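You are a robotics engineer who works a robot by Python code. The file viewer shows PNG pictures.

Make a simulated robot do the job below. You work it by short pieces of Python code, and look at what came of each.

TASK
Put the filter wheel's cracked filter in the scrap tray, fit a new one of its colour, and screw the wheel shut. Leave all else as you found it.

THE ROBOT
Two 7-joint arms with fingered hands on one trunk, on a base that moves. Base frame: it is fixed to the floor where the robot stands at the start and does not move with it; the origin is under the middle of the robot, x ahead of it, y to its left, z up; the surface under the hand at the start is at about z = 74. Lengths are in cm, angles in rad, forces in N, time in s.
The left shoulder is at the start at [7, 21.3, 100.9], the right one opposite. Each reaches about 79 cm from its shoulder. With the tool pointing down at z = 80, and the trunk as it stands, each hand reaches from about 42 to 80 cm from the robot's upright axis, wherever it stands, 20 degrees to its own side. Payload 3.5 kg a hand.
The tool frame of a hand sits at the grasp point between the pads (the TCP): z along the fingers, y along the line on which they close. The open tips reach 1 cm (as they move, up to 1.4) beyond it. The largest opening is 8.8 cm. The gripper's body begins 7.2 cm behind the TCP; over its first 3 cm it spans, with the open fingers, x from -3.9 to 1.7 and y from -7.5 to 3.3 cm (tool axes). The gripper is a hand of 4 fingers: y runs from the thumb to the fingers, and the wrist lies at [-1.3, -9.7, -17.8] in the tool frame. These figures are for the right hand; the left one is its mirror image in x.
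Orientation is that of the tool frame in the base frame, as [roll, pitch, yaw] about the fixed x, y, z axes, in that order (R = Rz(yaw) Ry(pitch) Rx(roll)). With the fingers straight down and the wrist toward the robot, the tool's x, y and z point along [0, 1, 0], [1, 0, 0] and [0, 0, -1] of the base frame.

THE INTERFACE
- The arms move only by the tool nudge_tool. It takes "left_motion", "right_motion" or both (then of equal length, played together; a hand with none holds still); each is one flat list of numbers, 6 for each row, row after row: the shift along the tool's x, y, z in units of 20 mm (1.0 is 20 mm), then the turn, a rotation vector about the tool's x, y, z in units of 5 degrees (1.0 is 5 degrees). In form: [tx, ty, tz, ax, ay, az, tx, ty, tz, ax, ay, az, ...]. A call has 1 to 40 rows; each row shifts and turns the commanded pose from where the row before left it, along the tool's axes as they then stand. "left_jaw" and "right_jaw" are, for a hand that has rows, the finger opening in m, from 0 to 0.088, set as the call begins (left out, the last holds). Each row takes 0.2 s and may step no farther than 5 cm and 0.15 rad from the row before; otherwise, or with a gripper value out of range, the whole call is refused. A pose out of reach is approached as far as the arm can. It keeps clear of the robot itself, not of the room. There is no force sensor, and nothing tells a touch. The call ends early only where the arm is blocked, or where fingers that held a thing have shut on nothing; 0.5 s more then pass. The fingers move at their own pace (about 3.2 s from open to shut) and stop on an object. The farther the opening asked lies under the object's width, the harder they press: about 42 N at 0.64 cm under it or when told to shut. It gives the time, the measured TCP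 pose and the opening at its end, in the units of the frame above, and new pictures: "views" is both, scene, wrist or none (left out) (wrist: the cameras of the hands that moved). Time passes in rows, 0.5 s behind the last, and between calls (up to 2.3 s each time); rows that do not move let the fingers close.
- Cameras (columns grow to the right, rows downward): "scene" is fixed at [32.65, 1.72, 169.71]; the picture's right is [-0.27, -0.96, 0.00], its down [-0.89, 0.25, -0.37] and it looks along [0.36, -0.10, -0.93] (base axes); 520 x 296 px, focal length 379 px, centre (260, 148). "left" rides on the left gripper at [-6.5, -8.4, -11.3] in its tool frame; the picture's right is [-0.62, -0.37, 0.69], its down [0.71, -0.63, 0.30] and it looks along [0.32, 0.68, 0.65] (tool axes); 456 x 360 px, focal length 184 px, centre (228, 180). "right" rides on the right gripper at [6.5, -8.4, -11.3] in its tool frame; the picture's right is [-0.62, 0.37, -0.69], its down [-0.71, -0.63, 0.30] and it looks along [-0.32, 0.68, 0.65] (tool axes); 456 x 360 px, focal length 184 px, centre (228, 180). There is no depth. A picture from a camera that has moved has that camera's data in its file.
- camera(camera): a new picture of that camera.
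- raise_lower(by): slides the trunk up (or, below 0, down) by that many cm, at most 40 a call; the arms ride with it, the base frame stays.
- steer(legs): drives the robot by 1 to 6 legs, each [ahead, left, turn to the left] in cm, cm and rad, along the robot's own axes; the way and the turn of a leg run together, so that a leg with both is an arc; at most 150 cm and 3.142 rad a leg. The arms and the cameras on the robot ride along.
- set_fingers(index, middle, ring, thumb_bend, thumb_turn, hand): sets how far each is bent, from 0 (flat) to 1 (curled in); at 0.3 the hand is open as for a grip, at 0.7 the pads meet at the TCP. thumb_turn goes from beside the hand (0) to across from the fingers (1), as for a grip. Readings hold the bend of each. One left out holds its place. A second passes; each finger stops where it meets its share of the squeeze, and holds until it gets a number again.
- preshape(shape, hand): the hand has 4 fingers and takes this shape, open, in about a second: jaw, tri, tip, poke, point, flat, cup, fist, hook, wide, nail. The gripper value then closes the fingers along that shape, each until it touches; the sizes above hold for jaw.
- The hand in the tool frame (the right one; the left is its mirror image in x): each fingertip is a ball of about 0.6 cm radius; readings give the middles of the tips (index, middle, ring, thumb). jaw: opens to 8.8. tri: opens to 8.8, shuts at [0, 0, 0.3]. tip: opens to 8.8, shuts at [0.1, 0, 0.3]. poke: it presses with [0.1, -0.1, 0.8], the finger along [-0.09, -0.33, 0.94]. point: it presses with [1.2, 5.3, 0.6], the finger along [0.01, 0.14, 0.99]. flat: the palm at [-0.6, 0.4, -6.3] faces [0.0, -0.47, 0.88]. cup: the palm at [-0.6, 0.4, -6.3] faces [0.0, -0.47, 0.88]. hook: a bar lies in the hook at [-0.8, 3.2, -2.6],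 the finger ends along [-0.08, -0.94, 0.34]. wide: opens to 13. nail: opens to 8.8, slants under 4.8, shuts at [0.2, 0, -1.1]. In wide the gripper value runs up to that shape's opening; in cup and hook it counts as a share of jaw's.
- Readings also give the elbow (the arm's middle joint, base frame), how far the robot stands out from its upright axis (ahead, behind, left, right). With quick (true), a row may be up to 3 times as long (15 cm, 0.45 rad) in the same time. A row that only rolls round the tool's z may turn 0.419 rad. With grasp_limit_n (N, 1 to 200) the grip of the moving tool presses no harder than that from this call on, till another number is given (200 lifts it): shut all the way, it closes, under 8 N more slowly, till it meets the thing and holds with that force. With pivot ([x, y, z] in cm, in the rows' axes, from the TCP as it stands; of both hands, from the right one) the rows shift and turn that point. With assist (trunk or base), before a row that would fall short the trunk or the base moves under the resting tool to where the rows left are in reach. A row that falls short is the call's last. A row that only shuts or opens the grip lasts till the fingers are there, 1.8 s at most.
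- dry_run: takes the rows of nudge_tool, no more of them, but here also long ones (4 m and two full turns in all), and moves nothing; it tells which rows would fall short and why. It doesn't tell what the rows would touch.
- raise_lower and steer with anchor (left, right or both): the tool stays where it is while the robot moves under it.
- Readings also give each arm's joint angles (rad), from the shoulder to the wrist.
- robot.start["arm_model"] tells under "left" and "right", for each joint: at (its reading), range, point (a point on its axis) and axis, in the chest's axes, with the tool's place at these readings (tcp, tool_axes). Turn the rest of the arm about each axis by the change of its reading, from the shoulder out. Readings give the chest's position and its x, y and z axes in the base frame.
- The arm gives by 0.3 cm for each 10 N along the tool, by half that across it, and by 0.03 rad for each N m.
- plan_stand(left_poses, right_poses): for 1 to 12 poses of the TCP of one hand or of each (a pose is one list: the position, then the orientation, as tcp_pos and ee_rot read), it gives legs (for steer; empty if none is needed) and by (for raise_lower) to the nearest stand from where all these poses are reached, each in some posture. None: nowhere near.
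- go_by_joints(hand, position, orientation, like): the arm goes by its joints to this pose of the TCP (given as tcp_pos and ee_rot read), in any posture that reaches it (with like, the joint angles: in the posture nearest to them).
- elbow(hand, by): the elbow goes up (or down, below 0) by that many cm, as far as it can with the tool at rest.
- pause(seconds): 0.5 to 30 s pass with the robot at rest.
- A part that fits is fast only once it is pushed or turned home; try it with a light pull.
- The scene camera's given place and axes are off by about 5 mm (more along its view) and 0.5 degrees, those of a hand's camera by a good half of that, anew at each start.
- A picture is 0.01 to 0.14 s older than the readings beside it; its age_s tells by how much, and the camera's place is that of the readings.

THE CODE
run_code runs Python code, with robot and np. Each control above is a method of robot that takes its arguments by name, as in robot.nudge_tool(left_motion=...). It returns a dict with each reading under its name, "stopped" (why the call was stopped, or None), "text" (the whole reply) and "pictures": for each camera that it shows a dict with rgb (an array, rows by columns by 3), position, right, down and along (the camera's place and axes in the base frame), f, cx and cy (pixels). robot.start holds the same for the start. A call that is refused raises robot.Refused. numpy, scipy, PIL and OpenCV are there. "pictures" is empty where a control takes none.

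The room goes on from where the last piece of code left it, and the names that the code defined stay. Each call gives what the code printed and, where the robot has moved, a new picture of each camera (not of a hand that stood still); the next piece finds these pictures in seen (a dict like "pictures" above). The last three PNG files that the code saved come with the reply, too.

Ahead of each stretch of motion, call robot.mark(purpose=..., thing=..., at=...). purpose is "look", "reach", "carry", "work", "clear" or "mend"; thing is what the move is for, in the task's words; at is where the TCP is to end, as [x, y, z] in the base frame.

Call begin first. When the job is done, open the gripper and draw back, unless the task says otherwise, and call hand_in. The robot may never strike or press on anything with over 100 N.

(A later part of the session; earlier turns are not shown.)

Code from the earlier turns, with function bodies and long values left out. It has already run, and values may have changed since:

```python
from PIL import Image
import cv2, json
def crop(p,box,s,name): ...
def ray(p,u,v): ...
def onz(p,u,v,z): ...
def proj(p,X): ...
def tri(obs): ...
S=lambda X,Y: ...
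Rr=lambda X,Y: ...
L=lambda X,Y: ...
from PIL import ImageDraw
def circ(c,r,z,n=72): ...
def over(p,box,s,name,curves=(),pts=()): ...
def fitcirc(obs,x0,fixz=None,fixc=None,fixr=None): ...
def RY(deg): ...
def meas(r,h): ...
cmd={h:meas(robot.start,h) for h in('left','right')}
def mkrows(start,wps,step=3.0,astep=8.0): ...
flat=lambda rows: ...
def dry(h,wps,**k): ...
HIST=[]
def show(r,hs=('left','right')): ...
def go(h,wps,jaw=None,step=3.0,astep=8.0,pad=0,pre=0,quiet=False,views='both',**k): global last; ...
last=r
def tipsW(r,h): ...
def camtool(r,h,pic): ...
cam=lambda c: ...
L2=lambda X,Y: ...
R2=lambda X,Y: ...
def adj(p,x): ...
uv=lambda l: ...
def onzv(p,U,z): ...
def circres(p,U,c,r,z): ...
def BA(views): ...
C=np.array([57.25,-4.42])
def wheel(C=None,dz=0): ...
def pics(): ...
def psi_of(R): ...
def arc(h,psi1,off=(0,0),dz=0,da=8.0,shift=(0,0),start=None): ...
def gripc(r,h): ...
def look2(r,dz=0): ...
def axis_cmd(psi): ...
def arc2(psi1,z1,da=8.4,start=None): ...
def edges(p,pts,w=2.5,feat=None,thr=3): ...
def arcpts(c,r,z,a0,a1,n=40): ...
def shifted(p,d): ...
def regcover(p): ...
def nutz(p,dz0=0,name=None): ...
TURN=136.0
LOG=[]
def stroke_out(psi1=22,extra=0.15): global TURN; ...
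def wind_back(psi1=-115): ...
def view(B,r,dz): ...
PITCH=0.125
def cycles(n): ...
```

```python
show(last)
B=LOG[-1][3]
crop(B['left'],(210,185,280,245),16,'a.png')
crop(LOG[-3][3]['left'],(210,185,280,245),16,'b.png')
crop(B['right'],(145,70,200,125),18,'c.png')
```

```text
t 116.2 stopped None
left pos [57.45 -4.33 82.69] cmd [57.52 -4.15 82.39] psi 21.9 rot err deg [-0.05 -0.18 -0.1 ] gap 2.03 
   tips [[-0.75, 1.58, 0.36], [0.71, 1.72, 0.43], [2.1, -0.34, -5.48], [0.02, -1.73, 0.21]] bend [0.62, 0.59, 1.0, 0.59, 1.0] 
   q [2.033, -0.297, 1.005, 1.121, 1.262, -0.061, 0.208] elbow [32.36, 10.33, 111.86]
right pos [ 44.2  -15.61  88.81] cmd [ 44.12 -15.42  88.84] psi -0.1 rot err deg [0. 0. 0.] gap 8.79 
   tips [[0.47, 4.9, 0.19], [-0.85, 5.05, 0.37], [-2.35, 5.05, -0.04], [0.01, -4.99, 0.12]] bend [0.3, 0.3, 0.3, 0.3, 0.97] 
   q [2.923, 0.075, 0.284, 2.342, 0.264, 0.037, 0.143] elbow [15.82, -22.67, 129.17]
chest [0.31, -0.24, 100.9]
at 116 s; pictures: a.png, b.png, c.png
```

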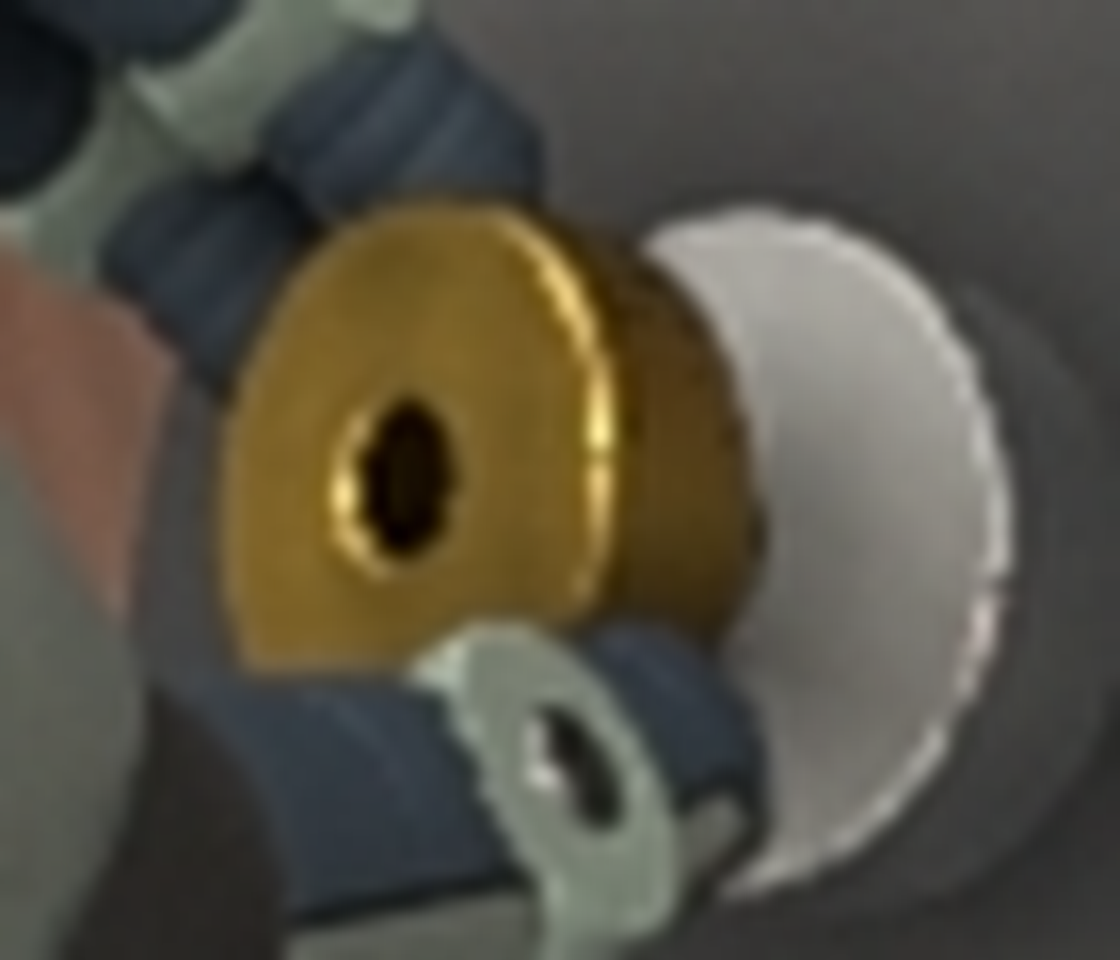

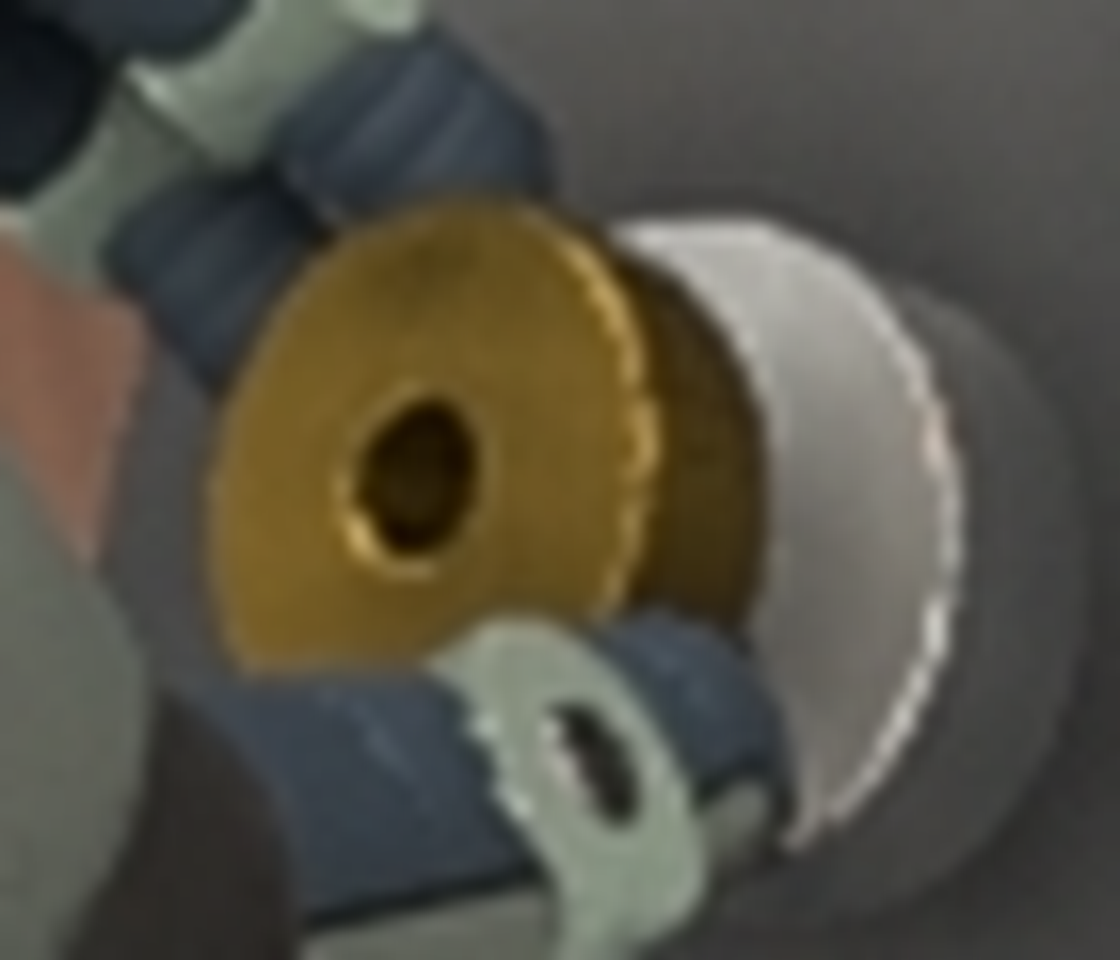

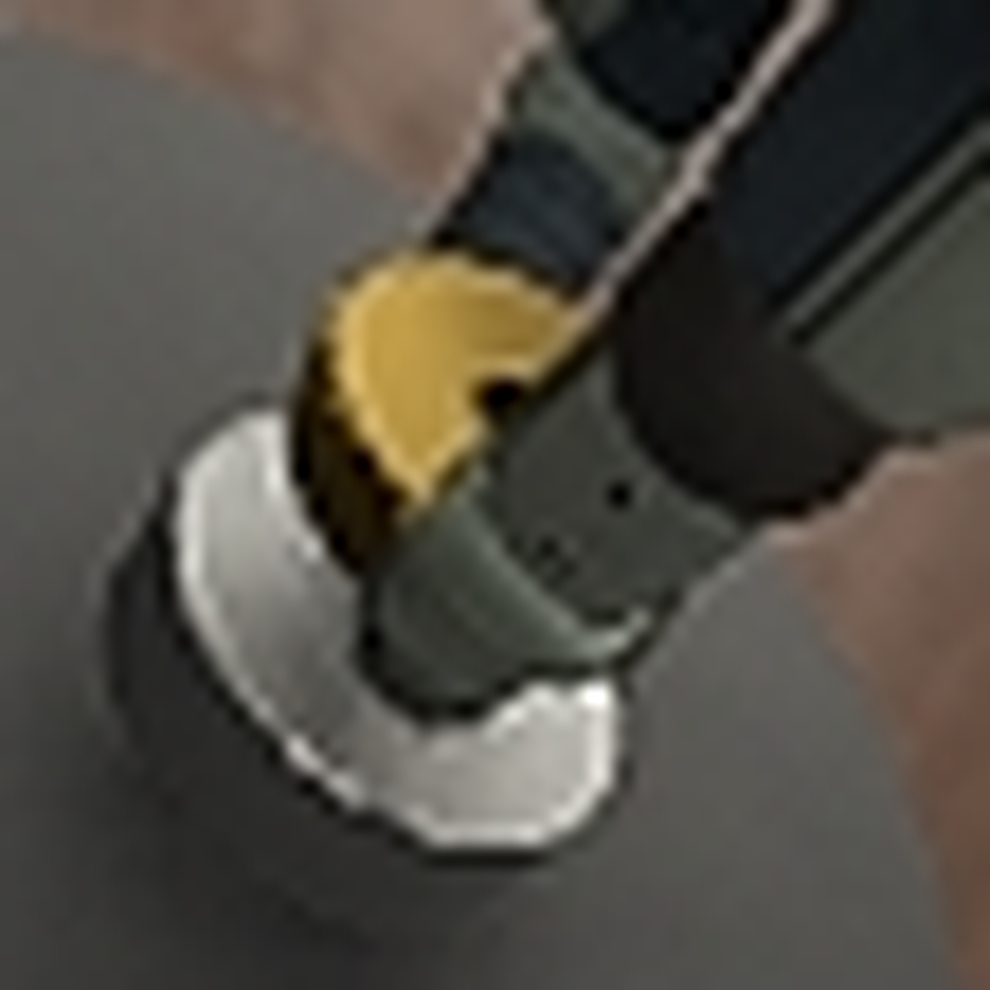

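```python
FREE=dict(cmd=(cmd['left'][0].copy(),cmd['left'][1].copy()),r=last,B=B)
robot.mark(purpose='carry',thing='filter wheel nut',at=[56.5,6.5,75.8])
p=cmd['left'][0]
r=go('left',[(p+[0,0,1.2],RY(22),0.4),(p+[0,0,2.4],RY(20),1.2),([56.5,6.7,83.5],RY(-40),2.0)],grasp_limit_n=12)
D1=pics()
crop(D1['left'],(210,185,280,245),16,'a.png')
crop(D1['right'],(80,10,220,150),8,'b.png')
crop(D1['left'],(270,40,456,240),6,'c.png')
```

```text
t 119.7 stopped None
left pos [56.31  6.68 83.82] cmd [56.5  6.7 83.5] psi -40.2 rot err deg [-0.1  -0.11 -0.21] gap 2.03 
   tips [[-0.81, 1.63, 0.35], [0.71, 1.72, 0.43], [2.1, -0.34, -5.48], [-0.11, -1.74, 0.3]] bend [0.61, 0.59, 1.0, 0.6, 1.0] 
   q [2.145, 0.449, 0.904, 1.686, 0.55, -0.112, -0.935] elbow [31.18, 31.76, 114.5]
chest [0.32, 0.03, 100.82]
at 120 s; pictures: scene, left, a.png, b.png, c.png
```

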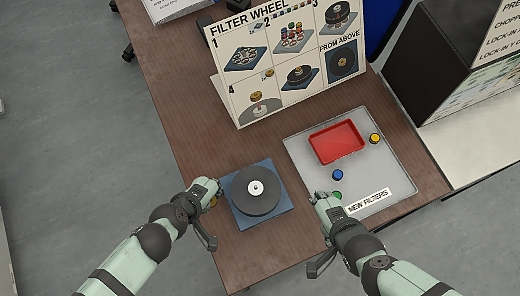

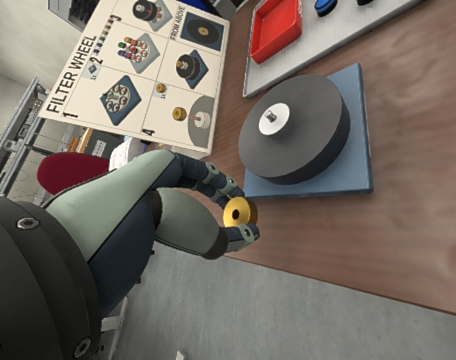

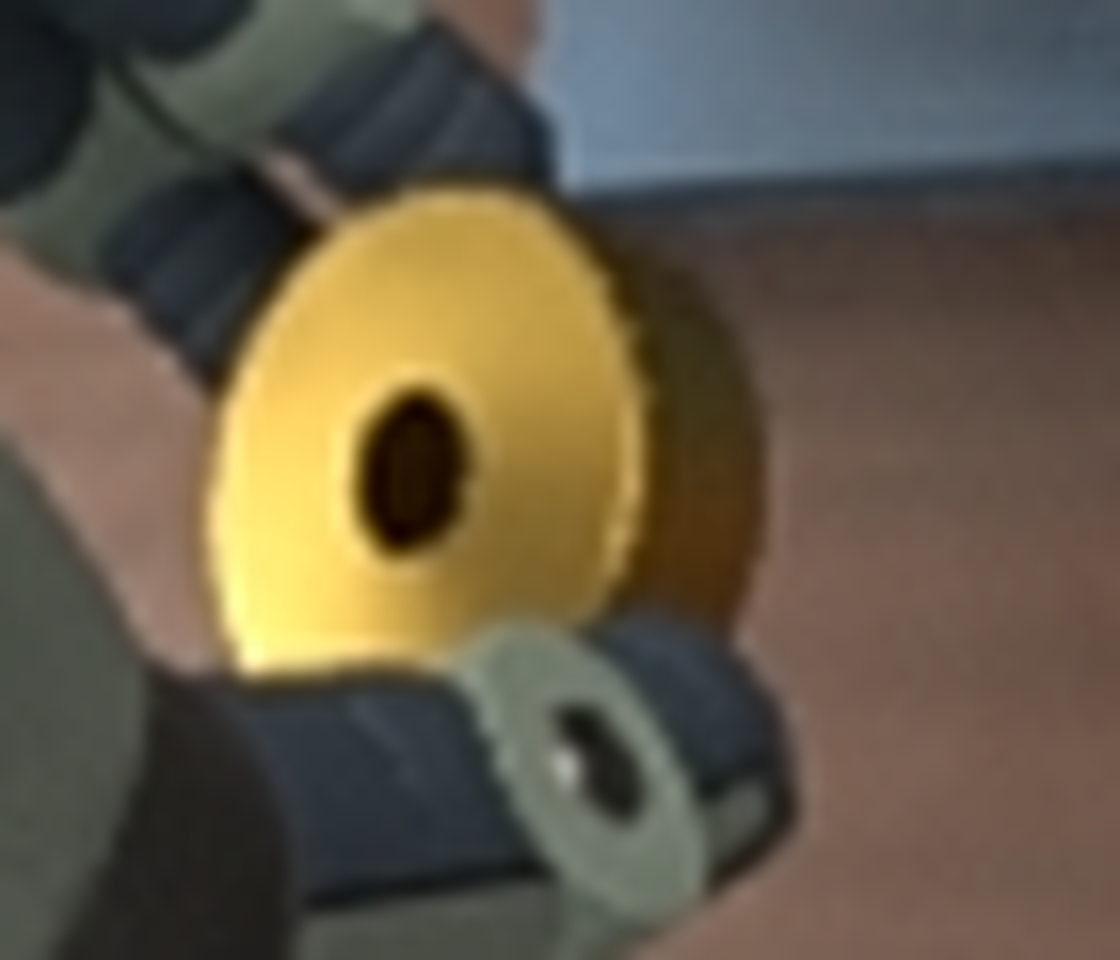

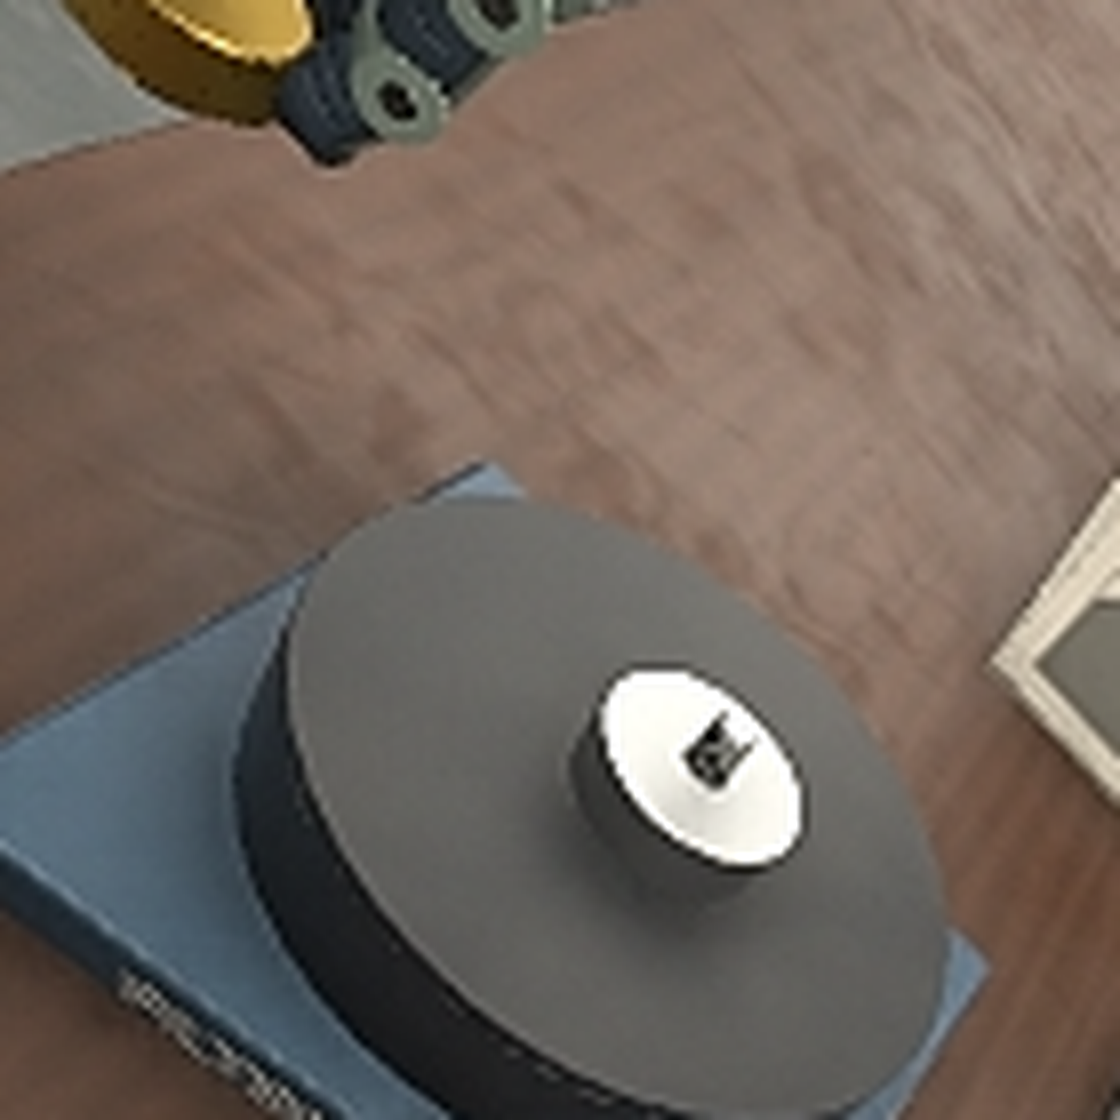

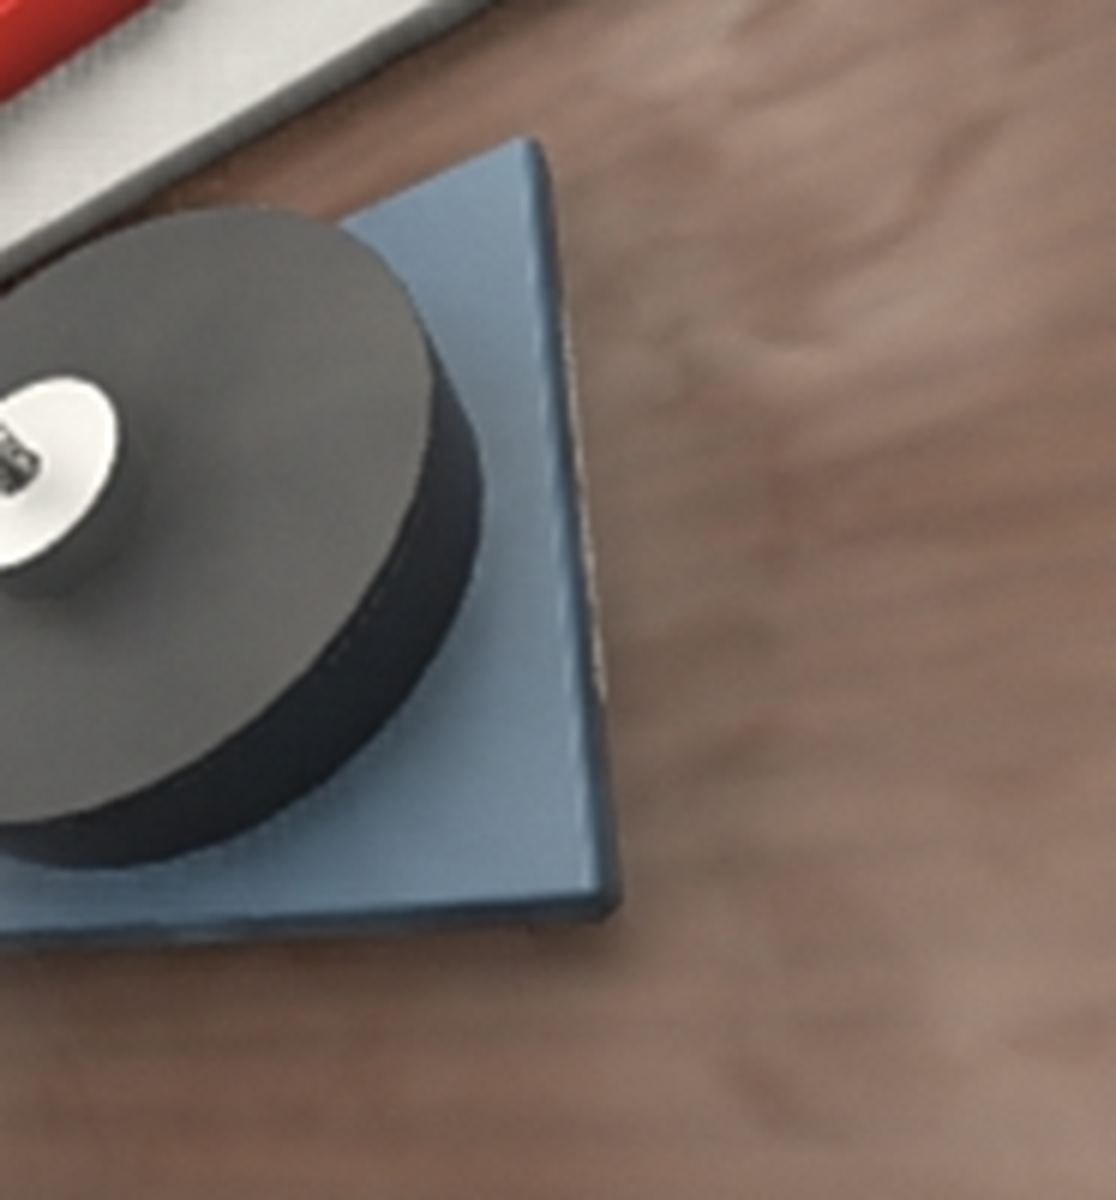

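```python
q,d=regcover(D1['left']);print(d)
over(q,(245,90,305,145),18,'a.png',[circ(C,0.4,81.35),circ(C,0.4,80.14),circ(C,1.93,80.14),circ(C,1.93,78.67)])
def ortho(p,z,xr,yr,s,name,curves=(),grid=5):
    xs=np.arange(xr[1],xr[0],-1/s);ys=np.arange(yr[1],yr[0],-1/s)
    Y,Xg=np.meshgrid(ys,xs);U=proj(p,np.c_[Xg.ravel(),Y.ravel(),np.full(Xg.size,z)]).reshape(*Xg.shape,2).astype(np.float32)-.5
    im=Image.fromarray(cv2.remap(np.asarray(p['rgb']).astype(np.uint8),U[...,0],U[...,1],cv2.INTER_CUBIC));d=ImageDraw.Draw(im)
    if grid:
        for x in range(int(np.ceil(xr[0]/grid))*grid,int(xr[1])+1,grid):
            d.text((2,(xr[1]-x)*s),str(x),fill='yellow')
            for y in range(int(np.ceil(yr[0]/grid))*grid,int(yr[1])+1,grid):
                a,b=(yr[1]-y)*s,(xr[1]-x)*s;d.line([(a-3,b),(a+3,b)],fill='yellow');d.line([(a,b-3),(a,b+3)],fill='yellow');d.text((a,2),str(y),fill='yellow')
    for c in curves:d.line([((yr[1]-y)*s,(xr[1]-x)*s) for x,y in c[:,:2]],fill='cyan')
    if name: im.save(name)
    return im
ortho(D1['scene'],74.3,(32,90),(-50,18),16,'b.png',[circ([52.8,-35.8],6.3,0),circ([72,5.5],6.3,0),circ([43.4,-10],6.3,0)])
Image.fromarray(np.asarray(D1['left']['rgb']).astype(np.uint8)).crop((80,0,230,160)).resize((1050,1120),Image.LANCZOS).rotate(-70).save('c.png')
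```

```text
[-0.05633849  0.11354332 -0.19287026]
at 120 s; pictures: a.png, b.png, c.png
```

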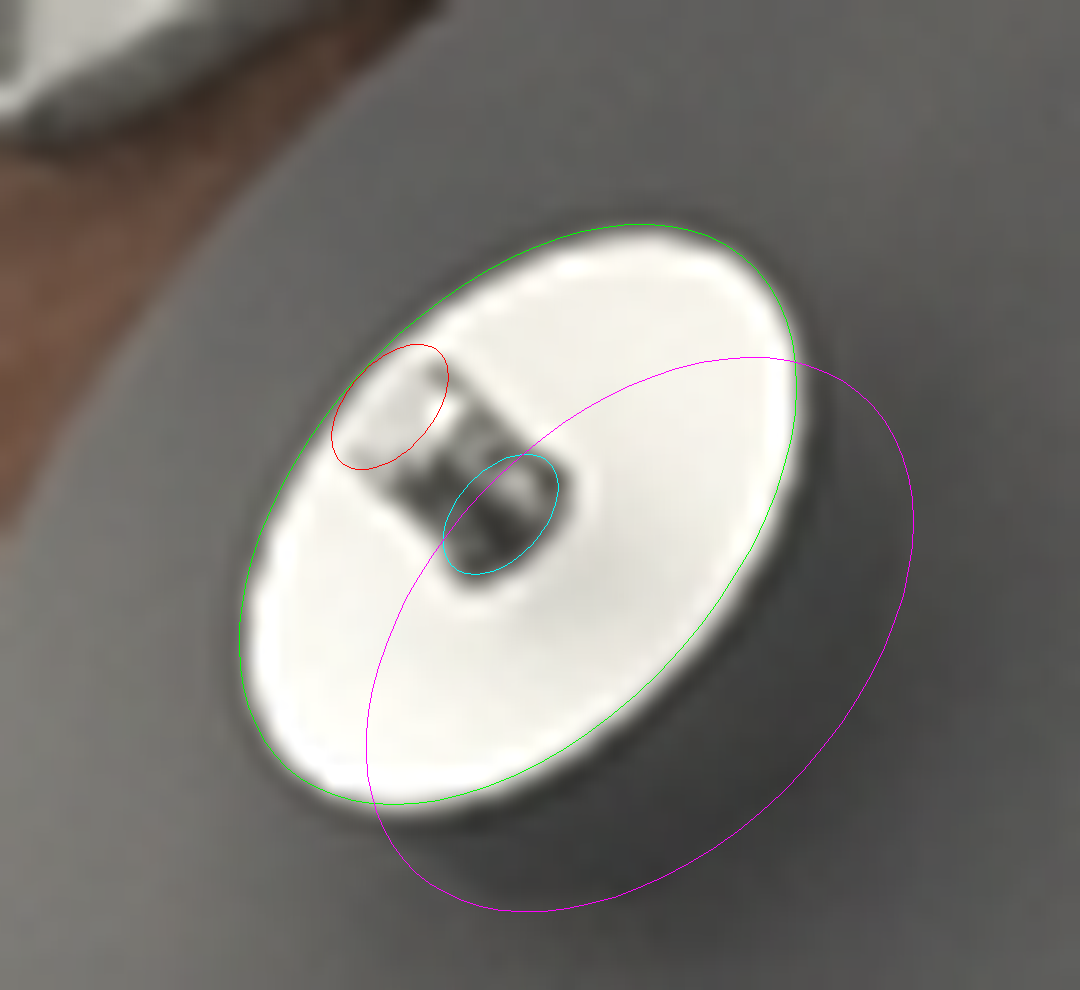

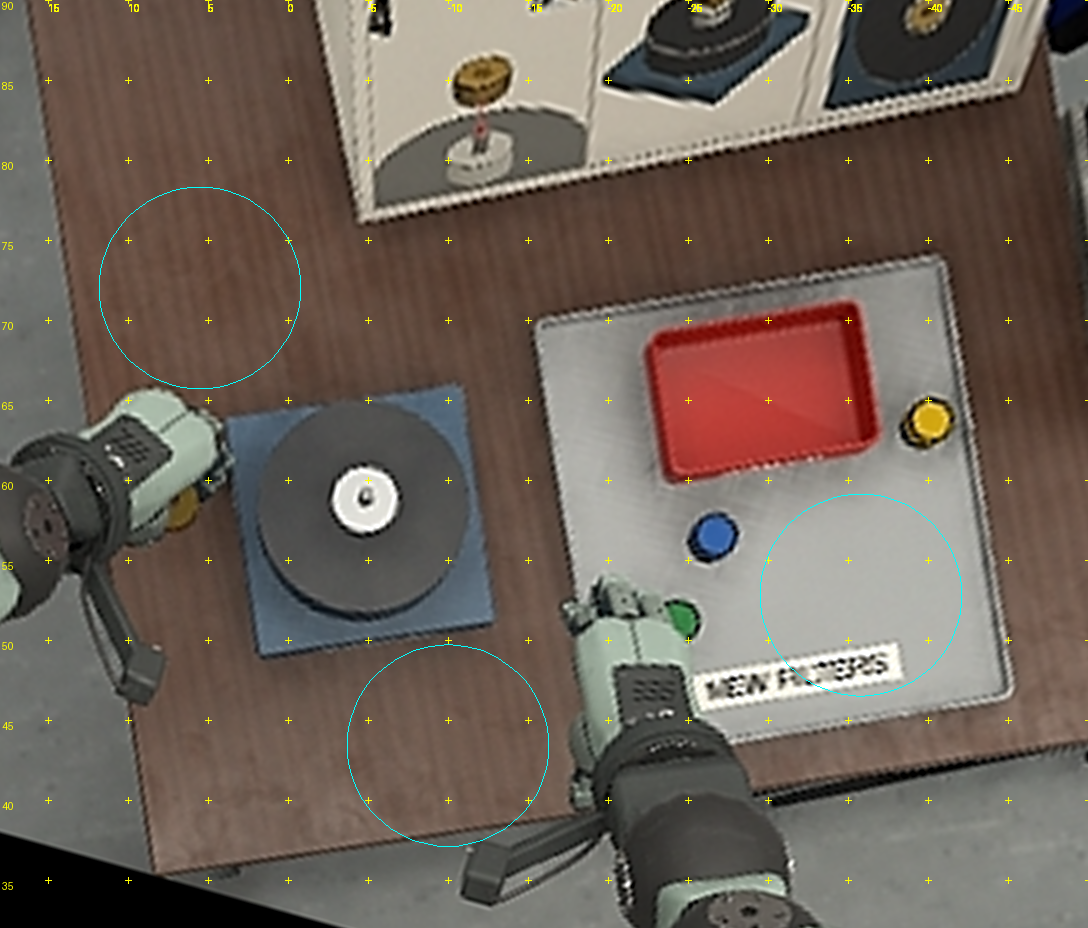

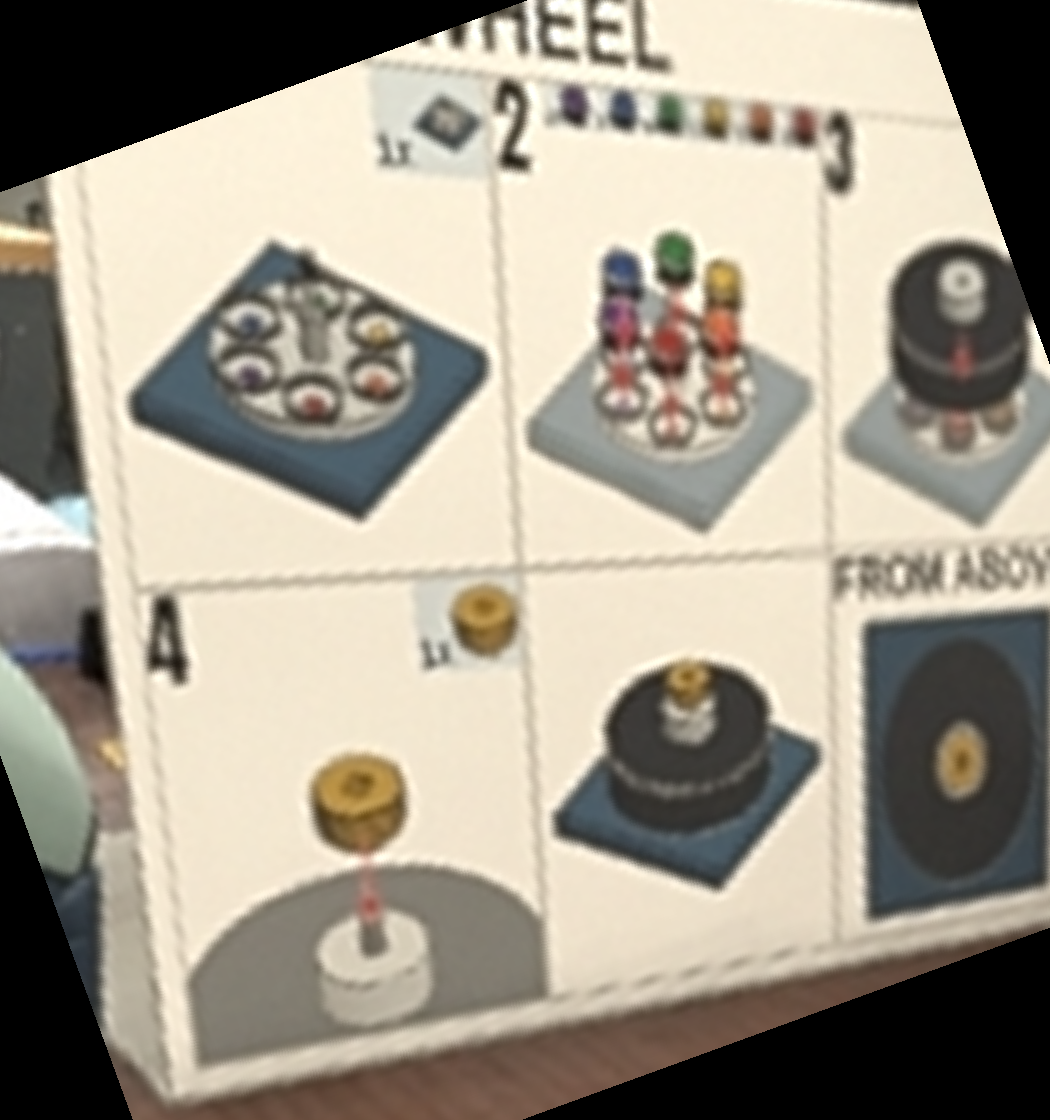

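```python
def go2(wl,wr,jl=None,jr=None,step=3.0,astep=8.0,**k):
    global last
    rl,el=mkrows(cmd['left'],wl,step,astep);rr,er=mkrows(cmd['right'],wr,step,astep)
    n=max(len(rl),len(rr));rl+=[[0]*6]*(n-len(rl));rr+=[[0]*6]*(n-len(rr))
    a=dict(left_motion=flat(rl),right_motion=flat(rr))
    t=robot.dry_run(**a)['text']
    if not t.startswith('every row'): print(t);return None
    if jl is not None:a['left_jaw']=jl/100
    if jr is not None:a['right_jaw']=jr/100
    r=robot.nudge_tool(views='both',**a,**k);cmd['left']=el;cmd['right']=er;last=r;HIST.append(r)
    if r['stopped']: print('STOPPED',r['text'])
    show(r);return r
print(robot.dry_run(right_motion=[0]*6)['text'],(cmd['right'][0]+np.array(last['right_fingertips'])@cmd['right'][1].T).round(2))
robot.mark(purpose='reach',thing='filter wheel cover',at=[57.25,-4.42,80.05])
robot.preshape(shape='tri',hand='right')
r=go2([([57,10.3,82.5],RY(-45),0.7)],[([56.3,-5.2,84.5],RY(42),2.5),([57.25,-4.42,82.3],RY(45),1.3)],jr=5.4)
E1=pics()
over(E1['right'],(110,140,290,320),6,'a.png',wheel()[2:],tipsW(r,'right'))
over(E1['left'],(210,50,370,200),7,'b.png',wheel()[2:],tipsW(r,'right'))
```

```text
every row is in reach
right fingertips at the last pose, as now bent (base frame): [[49.0, -15.0, 88.7], [49.1, -16.4, 88.6], [49.1, -17.8, 88.9], [39.1, -15.5, 88.8]] [[ 49.02 -14.96  88.65]
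 [ 49.17 -16.28  88.47]
 [ 49.17 -17.78  88.88]
 [ 39.13 -15.4   88.72]]
t 123.7 stopped None
left pos [56.96 10.17 82.52] cmd [57.  10.3 82.5] psi -45.1 rot err deg [-0.27 -0.35 -0.08] gap 2.03 
   tips [[-0.81, 1.63, 0.35], [0.71, 1.72, 0.43], [2.1, -0.34, -5.48], [-0.11, -1.74, 0.3]] bend [0.61, 0.59, 1.0, 0.6, 1.0] 
   q [2.133, 0.532, 0.845, 1.658, 0.473, -0.192, -1.101] elbow [30.65, 34.54, 113.18]
right pos [57.4  -4.33 82.34] cmd [57.25 -4.42 82.3 ] psi 44.8 rot err deg [-0.1  -0.15 -0.18] gap 5.39 
   tips [[0.73, 3.2, 0.38], [-0.7, 3.33, 0.31], [-2.13, -0.59, -4.62], [-0.03, -3.32, 0.31]] bend [0.46, 0.46, 0.95, 0.45, 0.99] 
   q [2.323, 0.045, 0.305, 1.607, -0.134, -0.215, -0.611] elbow [30.25, -21.84, 118.88]
chest [0.42, -0.01, 100.81]
at 124 s; pictures: scene, right, left, a.png, b.png
```

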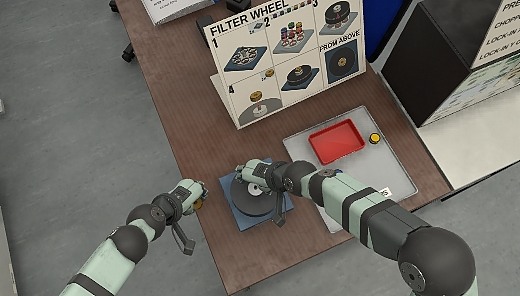

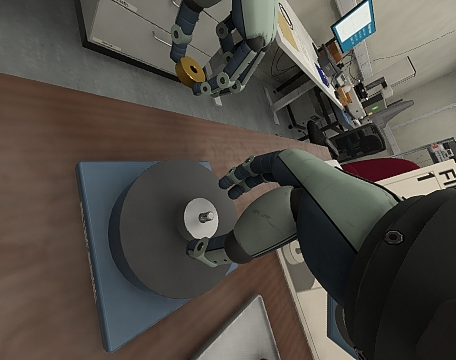

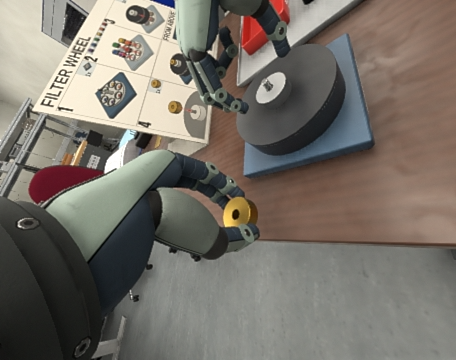

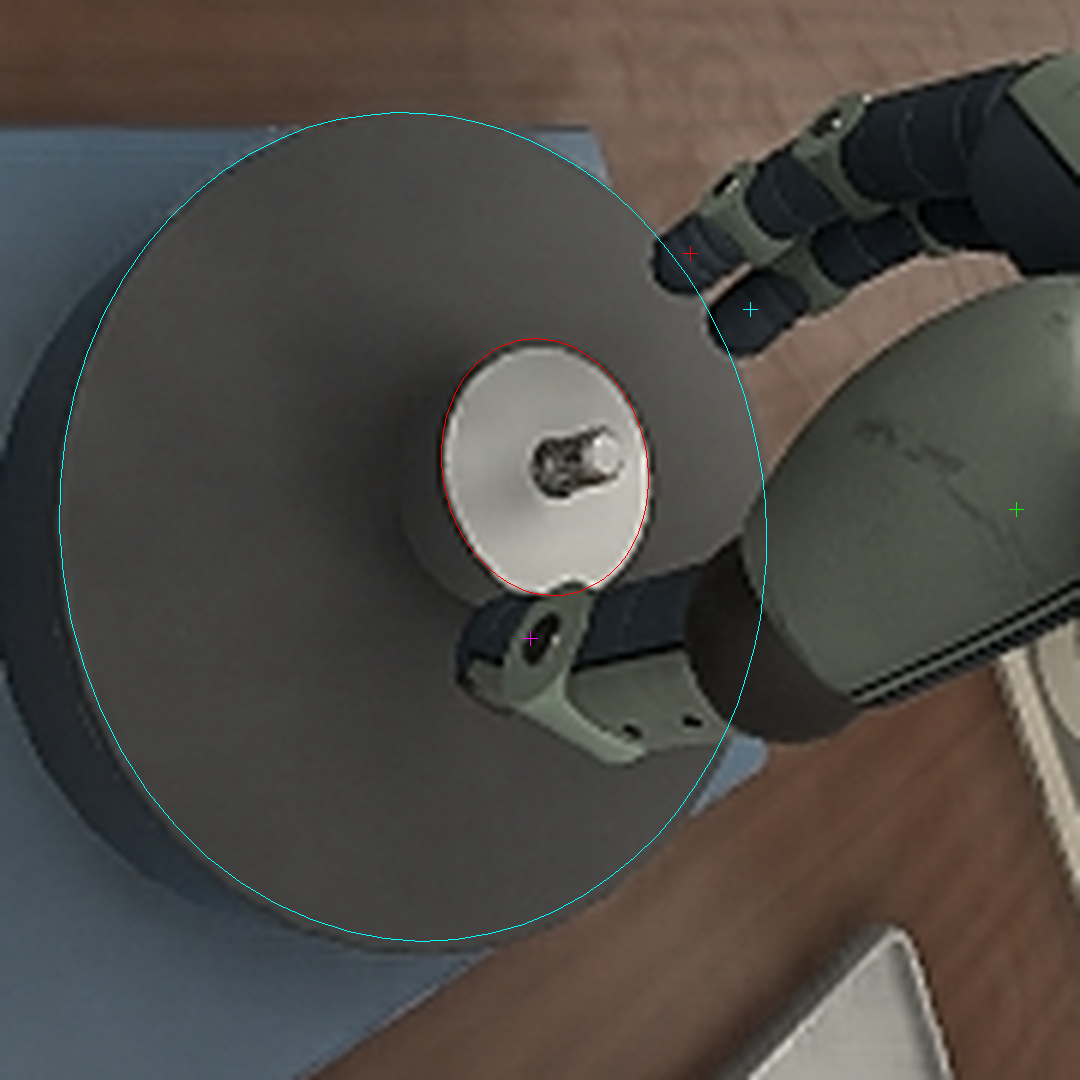

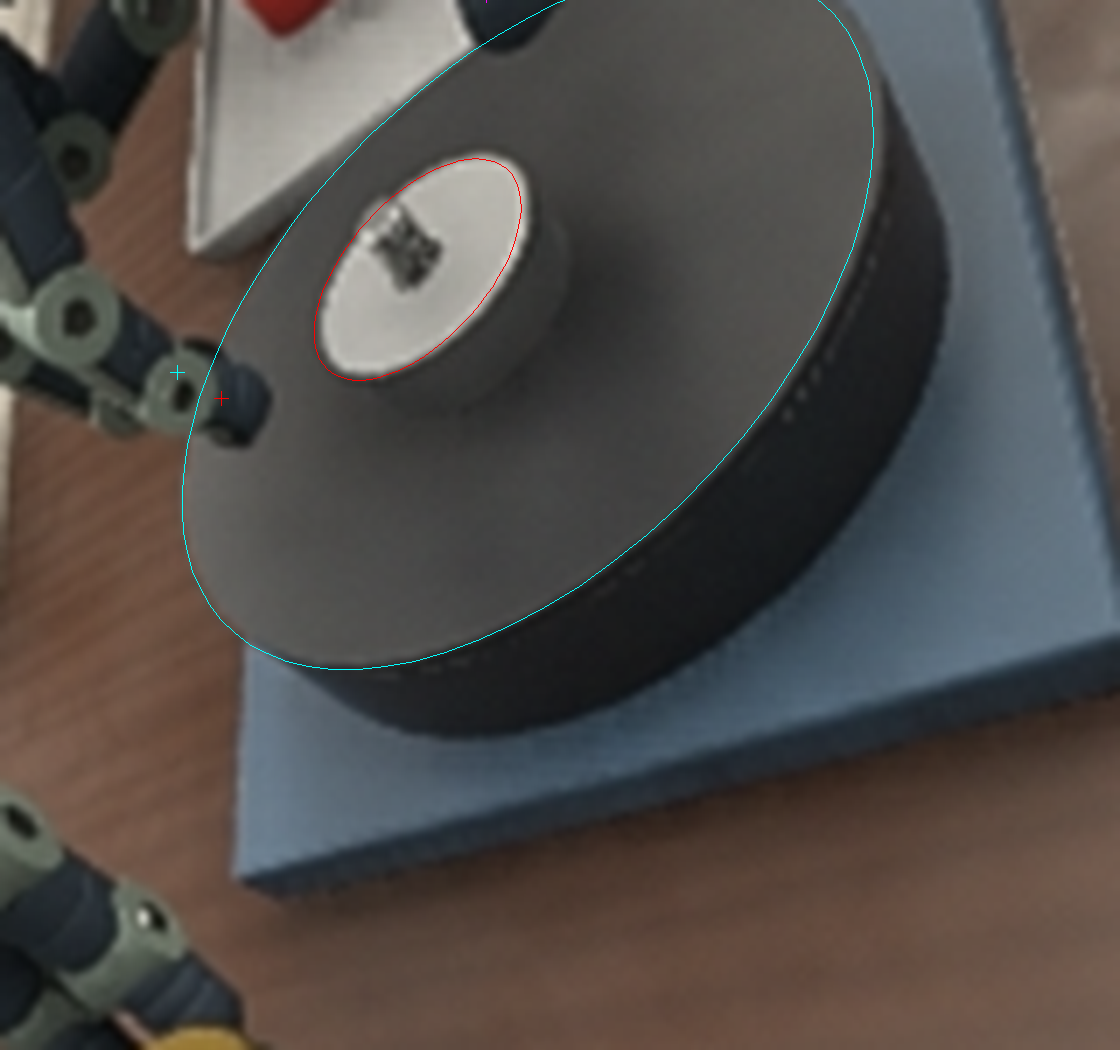

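```python
print(regcover(E1['right'])[1])
r=go('right',[([57.08,-4.54,80.05],RY(45),0.8)],quiet=True,views='none')
r=go('right',[],jaw=0,pad=1,grasp_limit_n=18);print(gripc(r,'right'))
E2=pics();COV0=dict(cmd=(cmd['right'][0].copy(),cmd['right'][1].copy()),r=r,B=E2)
print(regcover(E2['right'])[1])
over(E2['right'],(110,140,290,320),6,'a.png',wheel()[2:],tipsW(r,'right'))
over(E2['left'],(220,30,380,180),7,'b.png',wheel()[2:],tipsW(r,'right'))
```

```text
[ 0.06628238  0.11929143 -0.20944808]
t 126.5 stopped None
right pos [57.08 -4.58 80.16] cmd [57.08 -4.54 80.05] psi 44.8 rot err deg [-0.1  -0.15 -0.18] gap 2.99 
   tips [[0.82, 2.07, 0.31], [-0.68, 2.17, 0.19], [-2.01, -0.66, -5.08], [-0.05, -2.18, 0.19]] bend [0.56, 0.56, 0.98, 0.56, 1.0] 
   q [2.285, 0.044, 0.295, 1.621, -0.141, -0.166, -0.627] elbow [31.01, -21.59, 117.91]
chest [0.46, -0.01, 100.81]
(array([-0.07,  0.04]), 2.22)
[ 0.04474965  0.18875405 -0.28708584]
at 126 s; pictures: scene, right, a.png, b.png
```

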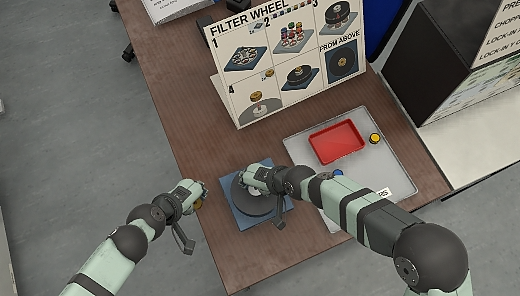

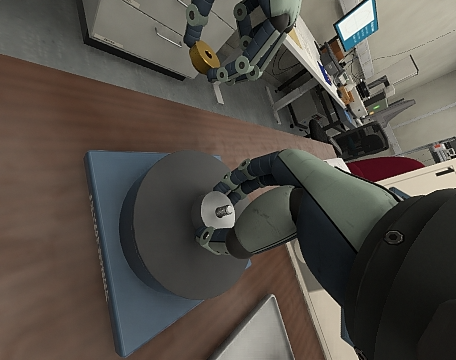

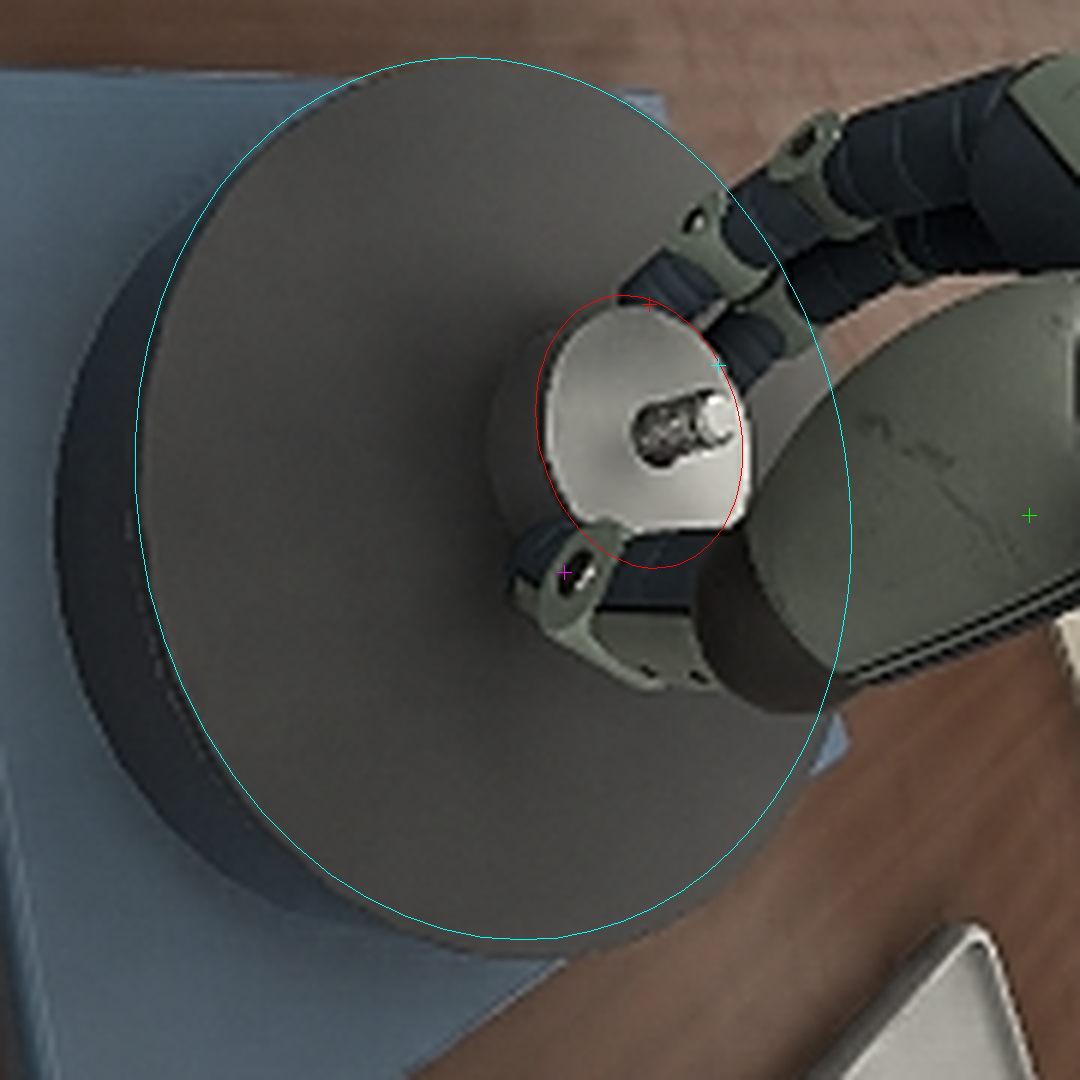

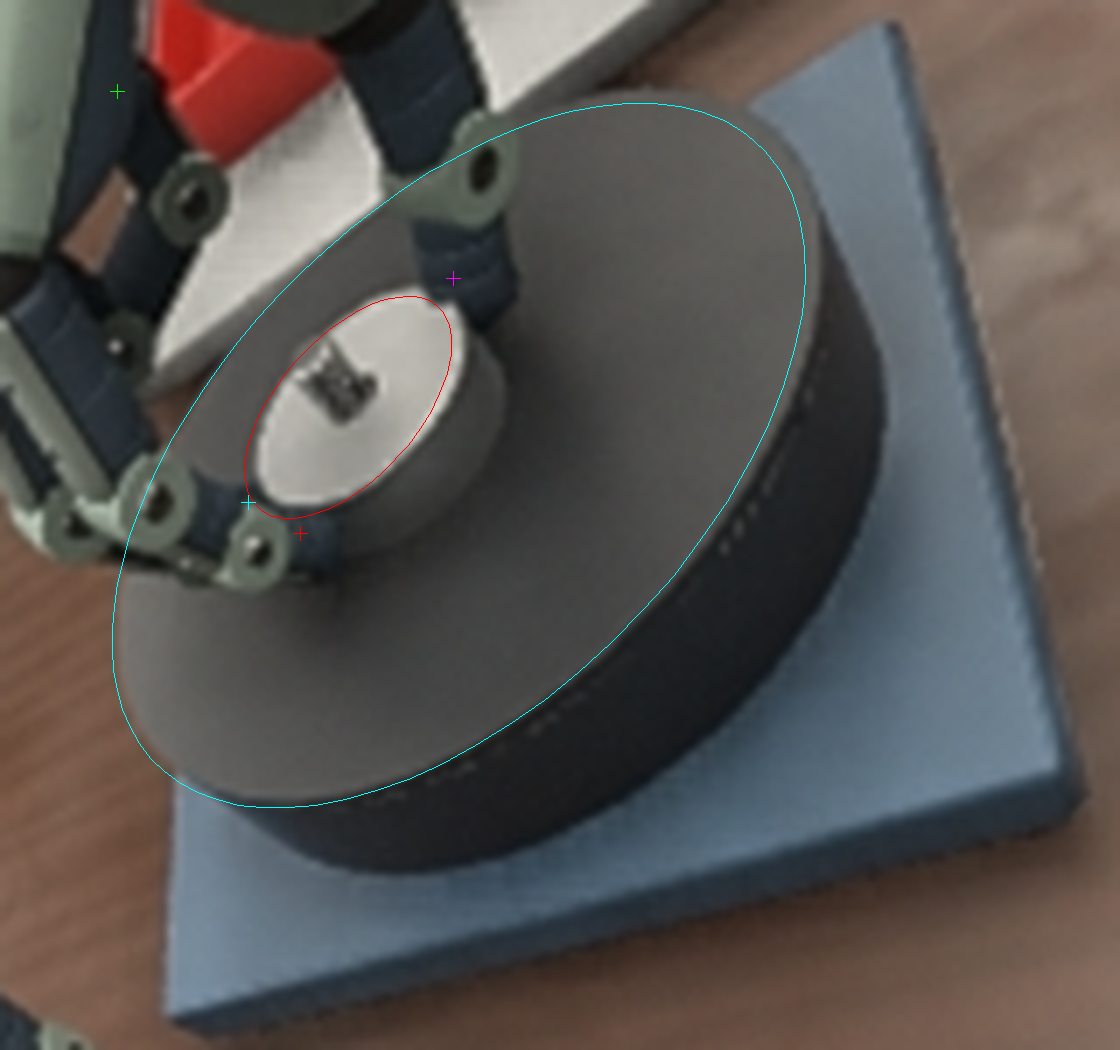

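```python
robot.mark(purpose='carry',thing='filter wheel cover',at=[52.8,-35.8,79.0])
p=cmd['right'][0]
r=go('right',[(p+[0,0,3.2],RY(45),0.5),(p+[0,0,7.3],RY(45),1.1)])
E3=pics()
over(E3['right'],(80,120,290,330),5,'a.png',[circ(C,1.93,80.14+7.3),circ(C,6.3,78.67+7.3),circ(C,6.3,75.6+7.3)])
over(E3['left'],(170,0,390,190),5,'b.png',[circ(C,1.93,80.14+7.3),circ(C,6.3,78.67+7.3),circ(C,6.3,75.6+7.3)])
```

```text
t 129.1 stopped None
right pos [56.97 -4.52 87.49] cmd [57.08 -4.54 87.35] psi 44.8 rot err deg [-0.1  -0.15 -0.18] gap 2.91 
   tips [[0.82, 2.07, 0.31], [-0.68, 2.17, 0.19], [-2.13, -0.37, -5.43], [0.09, -2.22, 0.28]] bend [0.56, 0.56, 1.0, 0.55, 1.0] 
   q [2.445, 0.061, 0.318, 1.623, -0.126, -0.316, -0.572] elbow [27.86, -22.03, 121.7]
chest [0.43, -0.01, 100.81]
at 129 s; pictures: scene, right, a.png, b.png
```

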